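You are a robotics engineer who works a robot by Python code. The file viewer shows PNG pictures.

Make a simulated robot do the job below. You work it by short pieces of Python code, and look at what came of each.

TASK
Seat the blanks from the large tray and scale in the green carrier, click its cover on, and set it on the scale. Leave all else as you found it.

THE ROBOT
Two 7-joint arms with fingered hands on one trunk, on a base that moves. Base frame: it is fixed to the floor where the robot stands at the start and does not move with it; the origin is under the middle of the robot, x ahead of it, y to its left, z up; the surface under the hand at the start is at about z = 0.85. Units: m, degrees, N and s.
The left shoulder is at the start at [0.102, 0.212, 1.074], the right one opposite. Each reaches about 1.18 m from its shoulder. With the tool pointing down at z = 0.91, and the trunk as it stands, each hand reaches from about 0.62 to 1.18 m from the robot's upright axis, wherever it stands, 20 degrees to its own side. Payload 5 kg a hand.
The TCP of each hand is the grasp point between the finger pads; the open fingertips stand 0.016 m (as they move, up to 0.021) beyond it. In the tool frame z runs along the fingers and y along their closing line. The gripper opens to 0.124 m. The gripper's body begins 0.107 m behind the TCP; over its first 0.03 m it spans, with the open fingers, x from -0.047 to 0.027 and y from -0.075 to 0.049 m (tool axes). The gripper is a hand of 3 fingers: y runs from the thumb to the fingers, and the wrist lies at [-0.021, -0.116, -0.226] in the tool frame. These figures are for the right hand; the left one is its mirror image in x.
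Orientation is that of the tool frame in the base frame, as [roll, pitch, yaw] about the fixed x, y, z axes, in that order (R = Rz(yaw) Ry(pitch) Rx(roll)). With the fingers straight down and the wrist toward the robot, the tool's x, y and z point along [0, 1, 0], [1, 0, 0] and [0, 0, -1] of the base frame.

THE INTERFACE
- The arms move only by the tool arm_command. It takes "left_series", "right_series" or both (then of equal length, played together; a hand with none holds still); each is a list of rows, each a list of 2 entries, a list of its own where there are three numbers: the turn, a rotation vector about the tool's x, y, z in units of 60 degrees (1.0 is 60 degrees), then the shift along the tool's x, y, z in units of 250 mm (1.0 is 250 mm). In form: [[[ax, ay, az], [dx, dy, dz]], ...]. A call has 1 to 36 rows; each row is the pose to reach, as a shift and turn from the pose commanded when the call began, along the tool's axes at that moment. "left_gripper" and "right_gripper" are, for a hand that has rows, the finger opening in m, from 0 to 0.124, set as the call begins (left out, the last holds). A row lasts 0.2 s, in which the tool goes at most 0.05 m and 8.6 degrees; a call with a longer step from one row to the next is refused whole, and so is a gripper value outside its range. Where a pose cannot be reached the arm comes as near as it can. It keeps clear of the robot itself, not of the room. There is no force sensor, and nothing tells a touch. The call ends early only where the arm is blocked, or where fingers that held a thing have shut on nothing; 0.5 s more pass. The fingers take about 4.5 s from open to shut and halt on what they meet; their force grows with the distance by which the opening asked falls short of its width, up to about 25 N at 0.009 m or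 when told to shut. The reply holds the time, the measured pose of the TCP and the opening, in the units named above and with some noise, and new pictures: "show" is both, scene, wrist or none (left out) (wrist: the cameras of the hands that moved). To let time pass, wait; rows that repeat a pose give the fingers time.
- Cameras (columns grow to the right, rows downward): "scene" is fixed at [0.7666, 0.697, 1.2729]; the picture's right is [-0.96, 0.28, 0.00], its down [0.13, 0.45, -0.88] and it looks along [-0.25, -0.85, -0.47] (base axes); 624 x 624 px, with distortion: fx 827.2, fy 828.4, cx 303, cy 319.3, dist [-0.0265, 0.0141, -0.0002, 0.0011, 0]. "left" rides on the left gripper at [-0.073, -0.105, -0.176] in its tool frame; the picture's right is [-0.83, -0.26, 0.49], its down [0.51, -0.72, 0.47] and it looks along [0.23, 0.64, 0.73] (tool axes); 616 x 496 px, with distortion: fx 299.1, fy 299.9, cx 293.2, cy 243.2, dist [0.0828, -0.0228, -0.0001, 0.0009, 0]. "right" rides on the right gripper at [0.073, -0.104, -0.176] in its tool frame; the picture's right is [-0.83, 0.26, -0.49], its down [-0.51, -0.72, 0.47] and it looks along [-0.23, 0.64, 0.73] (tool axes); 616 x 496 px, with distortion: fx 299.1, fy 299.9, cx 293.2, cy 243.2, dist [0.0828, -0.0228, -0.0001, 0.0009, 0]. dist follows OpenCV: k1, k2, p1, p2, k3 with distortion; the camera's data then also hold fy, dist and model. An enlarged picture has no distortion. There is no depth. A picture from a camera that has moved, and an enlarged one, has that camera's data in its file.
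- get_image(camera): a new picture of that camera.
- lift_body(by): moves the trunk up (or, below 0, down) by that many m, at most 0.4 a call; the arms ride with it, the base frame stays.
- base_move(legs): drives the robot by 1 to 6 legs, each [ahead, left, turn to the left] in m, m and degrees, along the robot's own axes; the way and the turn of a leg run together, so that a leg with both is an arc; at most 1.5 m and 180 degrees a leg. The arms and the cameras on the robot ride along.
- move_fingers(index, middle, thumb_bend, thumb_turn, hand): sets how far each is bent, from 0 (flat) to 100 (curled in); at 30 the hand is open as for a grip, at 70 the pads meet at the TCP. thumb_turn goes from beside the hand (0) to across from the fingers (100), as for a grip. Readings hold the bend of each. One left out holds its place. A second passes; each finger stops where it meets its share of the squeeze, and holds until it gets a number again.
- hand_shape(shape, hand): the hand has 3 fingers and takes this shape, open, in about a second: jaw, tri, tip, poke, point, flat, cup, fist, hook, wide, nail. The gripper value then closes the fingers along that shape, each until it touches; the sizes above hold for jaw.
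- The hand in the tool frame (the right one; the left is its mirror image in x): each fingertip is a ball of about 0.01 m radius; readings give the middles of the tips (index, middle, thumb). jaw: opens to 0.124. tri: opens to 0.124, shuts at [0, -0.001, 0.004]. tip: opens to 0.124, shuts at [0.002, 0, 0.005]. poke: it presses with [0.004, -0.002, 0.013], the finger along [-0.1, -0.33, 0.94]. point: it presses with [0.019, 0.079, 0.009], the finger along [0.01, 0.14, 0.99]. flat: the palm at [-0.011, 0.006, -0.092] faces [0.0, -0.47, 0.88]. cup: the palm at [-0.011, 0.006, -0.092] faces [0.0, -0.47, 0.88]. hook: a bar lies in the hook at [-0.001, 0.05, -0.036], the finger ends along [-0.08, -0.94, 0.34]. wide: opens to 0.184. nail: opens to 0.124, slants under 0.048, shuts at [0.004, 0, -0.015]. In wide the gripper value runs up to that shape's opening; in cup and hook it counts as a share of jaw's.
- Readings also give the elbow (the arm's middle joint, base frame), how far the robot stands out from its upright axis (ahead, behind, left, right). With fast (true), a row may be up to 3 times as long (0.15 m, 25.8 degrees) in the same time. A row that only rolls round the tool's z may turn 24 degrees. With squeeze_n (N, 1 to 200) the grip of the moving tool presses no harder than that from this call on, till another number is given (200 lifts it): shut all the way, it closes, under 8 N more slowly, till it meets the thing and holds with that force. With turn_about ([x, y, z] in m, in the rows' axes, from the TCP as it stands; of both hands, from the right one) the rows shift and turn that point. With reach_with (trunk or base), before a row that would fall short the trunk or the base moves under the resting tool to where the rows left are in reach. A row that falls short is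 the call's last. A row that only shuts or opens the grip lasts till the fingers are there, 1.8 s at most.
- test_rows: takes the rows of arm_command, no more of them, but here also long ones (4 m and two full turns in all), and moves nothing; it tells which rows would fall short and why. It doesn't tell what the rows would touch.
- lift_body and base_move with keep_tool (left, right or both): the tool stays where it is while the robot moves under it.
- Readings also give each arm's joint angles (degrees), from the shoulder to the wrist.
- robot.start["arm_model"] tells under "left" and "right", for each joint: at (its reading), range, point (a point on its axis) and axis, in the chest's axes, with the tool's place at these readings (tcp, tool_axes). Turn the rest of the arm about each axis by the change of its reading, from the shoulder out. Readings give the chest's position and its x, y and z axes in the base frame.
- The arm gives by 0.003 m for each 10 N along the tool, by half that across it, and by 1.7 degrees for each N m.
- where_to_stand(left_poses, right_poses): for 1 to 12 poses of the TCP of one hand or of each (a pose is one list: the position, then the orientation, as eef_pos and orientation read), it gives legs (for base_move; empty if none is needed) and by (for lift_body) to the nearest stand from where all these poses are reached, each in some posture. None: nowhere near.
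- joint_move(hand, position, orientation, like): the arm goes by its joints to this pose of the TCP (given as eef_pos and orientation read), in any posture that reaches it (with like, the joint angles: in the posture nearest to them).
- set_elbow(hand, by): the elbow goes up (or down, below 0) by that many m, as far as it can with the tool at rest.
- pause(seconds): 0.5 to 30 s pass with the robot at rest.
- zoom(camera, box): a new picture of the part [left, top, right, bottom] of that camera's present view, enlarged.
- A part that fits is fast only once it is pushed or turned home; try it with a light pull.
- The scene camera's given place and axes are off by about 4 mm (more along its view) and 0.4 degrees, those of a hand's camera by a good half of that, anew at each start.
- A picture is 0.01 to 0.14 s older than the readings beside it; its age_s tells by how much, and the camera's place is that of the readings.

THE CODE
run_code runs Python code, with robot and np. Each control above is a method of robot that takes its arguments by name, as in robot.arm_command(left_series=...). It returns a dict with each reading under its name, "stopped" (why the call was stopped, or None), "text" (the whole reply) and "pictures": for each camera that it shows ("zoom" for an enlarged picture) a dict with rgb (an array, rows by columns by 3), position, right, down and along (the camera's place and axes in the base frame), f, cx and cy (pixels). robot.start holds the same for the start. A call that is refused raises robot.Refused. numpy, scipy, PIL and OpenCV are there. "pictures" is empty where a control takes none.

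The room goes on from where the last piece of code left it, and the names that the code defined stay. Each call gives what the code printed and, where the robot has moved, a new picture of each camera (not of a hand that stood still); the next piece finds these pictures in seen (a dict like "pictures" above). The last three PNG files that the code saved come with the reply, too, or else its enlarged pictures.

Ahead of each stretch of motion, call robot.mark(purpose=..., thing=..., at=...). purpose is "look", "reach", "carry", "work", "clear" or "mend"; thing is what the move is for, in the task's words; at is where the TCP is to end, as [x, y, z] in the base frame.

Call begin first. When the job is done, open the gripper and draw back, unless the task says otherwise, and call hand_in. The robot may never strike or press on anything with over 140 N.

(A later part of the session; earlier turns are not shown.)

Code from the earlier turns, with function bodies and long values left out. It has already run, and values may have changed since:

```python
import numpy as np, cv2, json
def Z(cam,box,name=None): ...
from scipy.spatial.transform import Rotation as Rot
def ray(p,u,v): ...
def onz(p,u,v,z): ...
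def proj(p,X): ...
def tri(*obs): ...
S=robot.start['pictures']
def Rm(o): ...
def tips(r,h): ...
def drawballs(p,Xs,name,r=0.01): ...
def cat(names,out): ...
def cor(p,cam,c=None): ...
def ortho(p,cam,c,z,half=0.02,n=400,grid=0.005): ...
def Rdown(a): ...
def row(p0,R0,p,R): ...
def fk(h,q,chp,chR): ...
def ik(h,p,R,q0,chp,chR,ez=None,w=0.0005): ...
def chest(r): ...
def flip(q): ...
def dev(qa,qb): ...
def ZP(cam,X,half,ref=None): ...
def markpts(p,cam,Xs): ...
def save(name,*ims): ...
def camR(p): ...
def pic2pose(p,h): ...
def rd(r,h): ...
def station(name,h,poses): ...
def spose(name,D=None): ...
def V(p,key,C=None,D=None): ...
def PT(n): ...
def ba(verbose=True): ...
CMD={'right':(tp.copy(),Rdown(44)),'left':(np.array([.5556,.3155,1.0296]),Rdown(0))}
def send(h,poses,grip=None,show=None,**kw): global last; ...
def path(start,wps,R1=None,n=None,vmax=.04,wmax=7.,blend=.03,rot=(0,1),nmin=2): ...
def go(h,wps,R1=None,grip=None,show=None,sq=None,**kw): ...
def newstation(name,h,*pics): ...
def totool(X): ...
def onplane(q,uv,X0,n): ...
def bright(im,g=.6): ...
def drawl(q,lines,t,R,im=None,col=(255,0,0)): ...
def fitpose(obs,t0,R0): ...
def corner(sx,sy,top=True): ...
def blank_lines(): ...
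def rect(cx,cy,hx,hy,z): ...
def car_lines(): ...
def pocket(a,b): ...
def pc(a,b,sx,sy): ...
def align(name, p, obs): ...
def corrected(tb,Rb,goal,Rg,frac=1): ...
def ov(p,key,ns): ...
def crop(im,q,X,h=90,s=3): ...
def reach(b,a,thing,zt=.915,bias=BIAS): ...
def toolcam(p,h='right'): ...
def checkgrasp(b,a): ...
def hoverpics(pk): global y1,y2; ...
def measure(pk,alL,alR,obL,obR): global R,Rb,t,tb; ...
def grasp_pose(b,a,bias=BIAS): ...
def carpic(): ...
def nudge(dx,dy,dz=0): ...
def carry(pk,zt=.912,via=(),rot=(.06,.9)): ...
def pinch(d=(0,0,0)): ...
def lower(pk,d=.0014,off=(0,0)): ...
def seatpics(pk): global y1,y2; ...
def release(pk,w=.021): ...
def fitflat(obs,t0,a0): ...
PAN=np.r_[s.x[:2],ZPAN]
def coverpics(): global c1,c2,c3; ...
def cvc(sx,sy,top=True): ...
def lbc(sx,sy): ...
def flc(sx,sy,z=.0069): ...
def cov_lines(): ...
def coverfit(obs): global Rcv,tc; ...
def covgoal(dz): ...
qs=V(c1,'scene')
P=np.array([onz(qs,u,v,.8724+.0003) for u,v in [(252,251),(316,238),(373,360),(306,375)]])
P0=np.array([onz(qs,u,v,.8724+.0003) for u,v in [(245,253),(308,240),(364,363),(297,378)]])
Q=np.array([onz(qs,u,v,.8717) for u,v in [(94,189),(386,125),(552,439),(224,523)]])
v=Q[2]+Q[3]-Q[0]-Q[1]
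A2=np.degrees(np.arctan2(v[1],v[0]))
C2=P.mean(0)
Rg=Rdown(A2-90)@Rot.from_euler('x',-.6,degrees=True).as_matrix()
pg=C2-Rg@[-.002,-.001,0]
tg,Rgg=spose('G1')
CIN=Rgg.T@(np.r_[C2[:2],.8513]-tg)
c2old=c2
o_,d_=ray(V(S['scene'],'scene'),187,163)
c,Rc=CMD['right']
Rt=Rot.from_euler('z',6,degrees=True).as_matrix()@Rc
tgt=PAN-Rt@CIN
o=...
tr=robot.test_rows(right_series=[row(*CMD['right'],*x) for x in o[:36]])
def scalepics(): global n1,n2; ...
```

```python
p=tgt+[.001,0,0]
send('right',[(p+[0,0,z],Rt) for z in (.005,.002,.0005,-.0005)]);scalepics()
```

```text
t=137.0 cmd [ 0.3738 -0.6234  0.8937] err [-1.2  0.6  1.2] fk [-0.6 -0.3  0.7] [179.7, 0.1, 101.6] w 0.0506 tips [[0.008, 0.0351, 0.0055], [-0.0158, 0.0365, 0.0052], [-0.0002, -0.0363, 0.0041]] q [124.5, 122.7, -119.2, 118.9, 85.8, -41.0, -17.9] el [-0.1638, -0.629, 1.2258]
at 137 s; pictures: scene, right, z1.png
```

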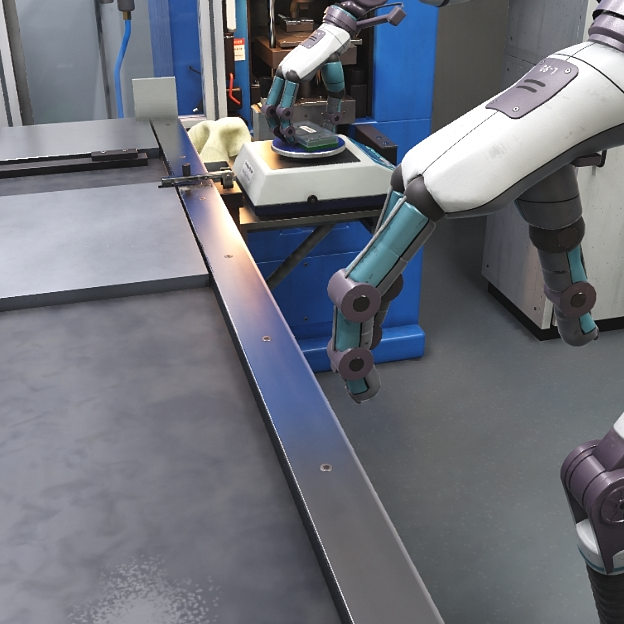

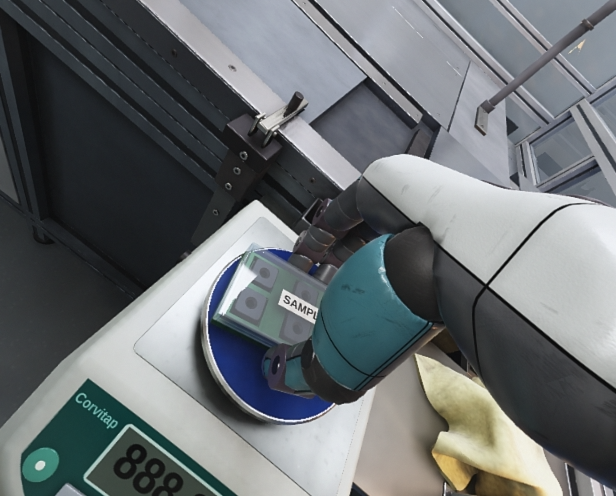

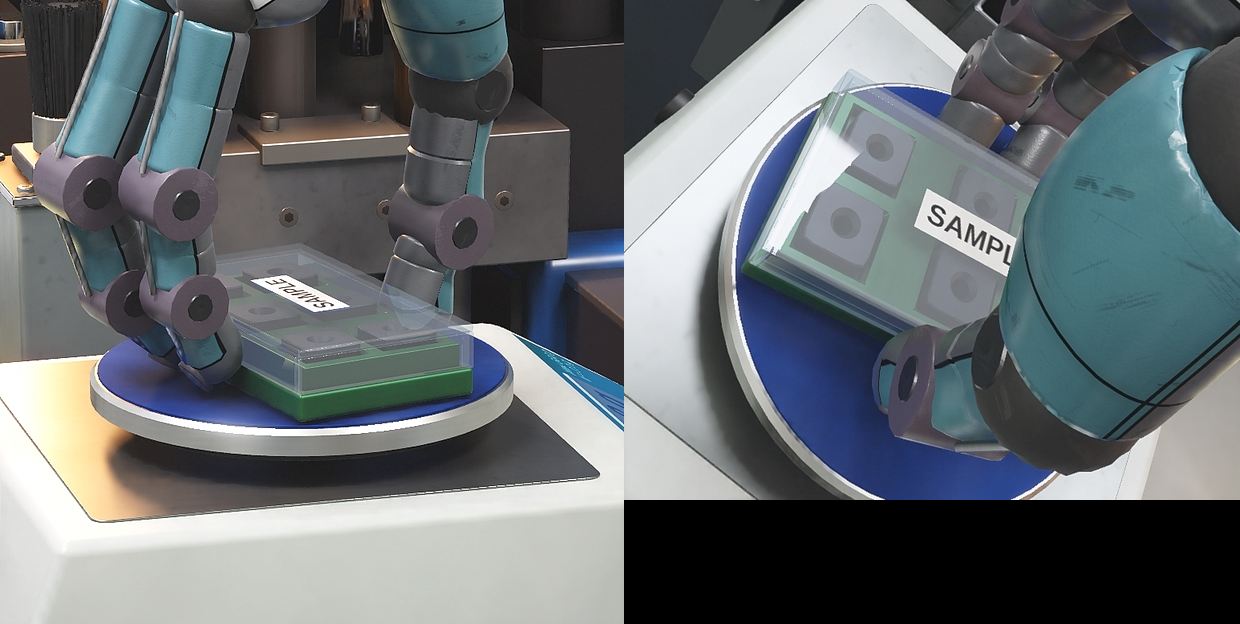

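```python
p,Rc=CMD['right'];e=p+[.02,.02,.15]
robot.mark(purpose='clear',thing='green carrier',at=list(map(float,e)))
r=send('right',[(p,Rc)],grip=.074);assert r['right_grip_width']>.066
r=go('right',[p+[0,0,.07],e],vmax=.035,grip=.11,show='wrist')
f1=Z('scene',[268,105,352,175]);f2=ZP('right',PAN+[0,0,.01],70,r['pictures']['right']);save('z1.png',bright(f1['rgb'],.8),bright(f2['rgb'],.8))
f3=Z('scene',[0,60,312,372]);save('z2.png',f3['rgb'])
```

```text
t=138.3 cmd [ 0.3738 -0.6234  0.8937] err [-2.4 -2.  -1.2] fk [-0.1 -0.5 -0. ] [179.7, 0.1, 101.6] w 0.0738 tips [[0.008, 0.0461, 0.0049], [-0.0153, 0.0465, 0.0056], [0.0, -0.048, 0.0044]] q [124.5, 122.6, -119.3, 118.8, 85.8, -40.9, -17.9] el [-0.164, -0.6313, 1.2224]
t=139.9 cmd [ 0.3938 -0.6034  1.0437] err [-0.7 -0.4  0.4] fk [-0.7  0.1  0.3] [179.7, 0.1, 101.6] w 0.1105 tips [[0.0085, 0.0633, 0.0053], [-0.0156, 0.0641, 0.0049], [0.0001, -0.0659, 0.0039]] q [124.2, 121.8, -100.1, 124.6, 91.0, -57.2, -10.0] el [-0.1583, -0.6378, 1.2398]
at 140 s; pictures: scene, right, z1.png, z2.png
```

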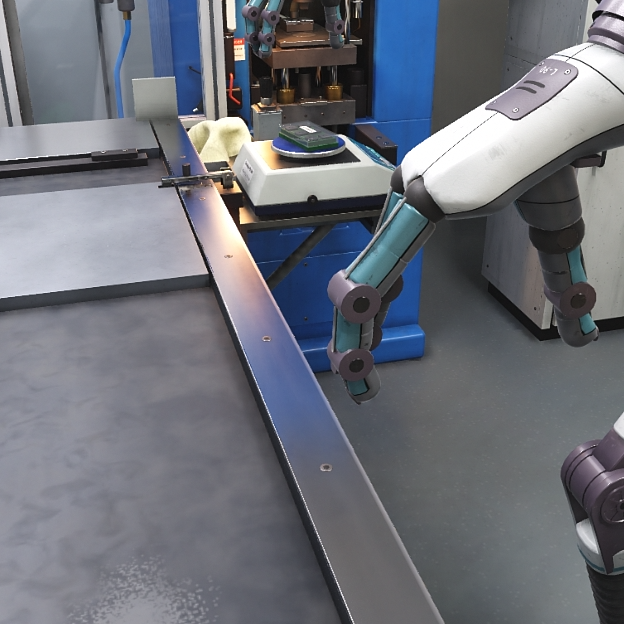

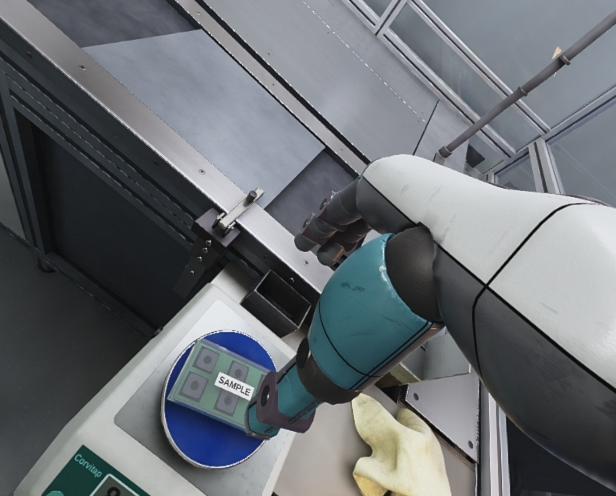

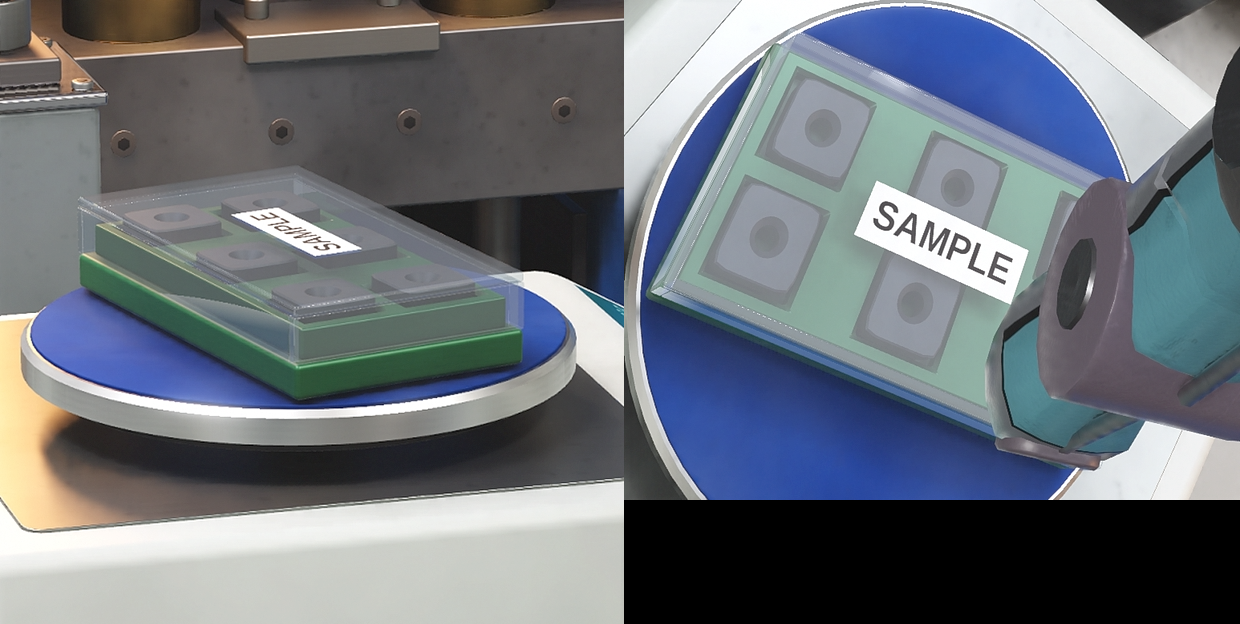

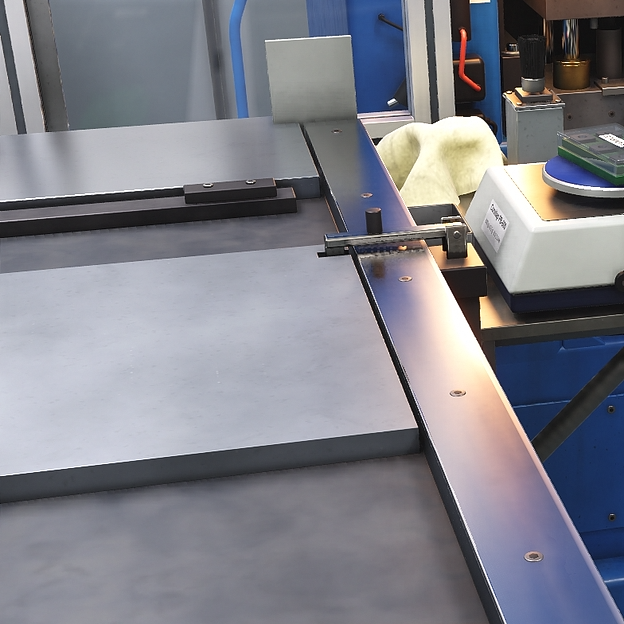

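Request:
hand_in()

```text
Handed in.
```

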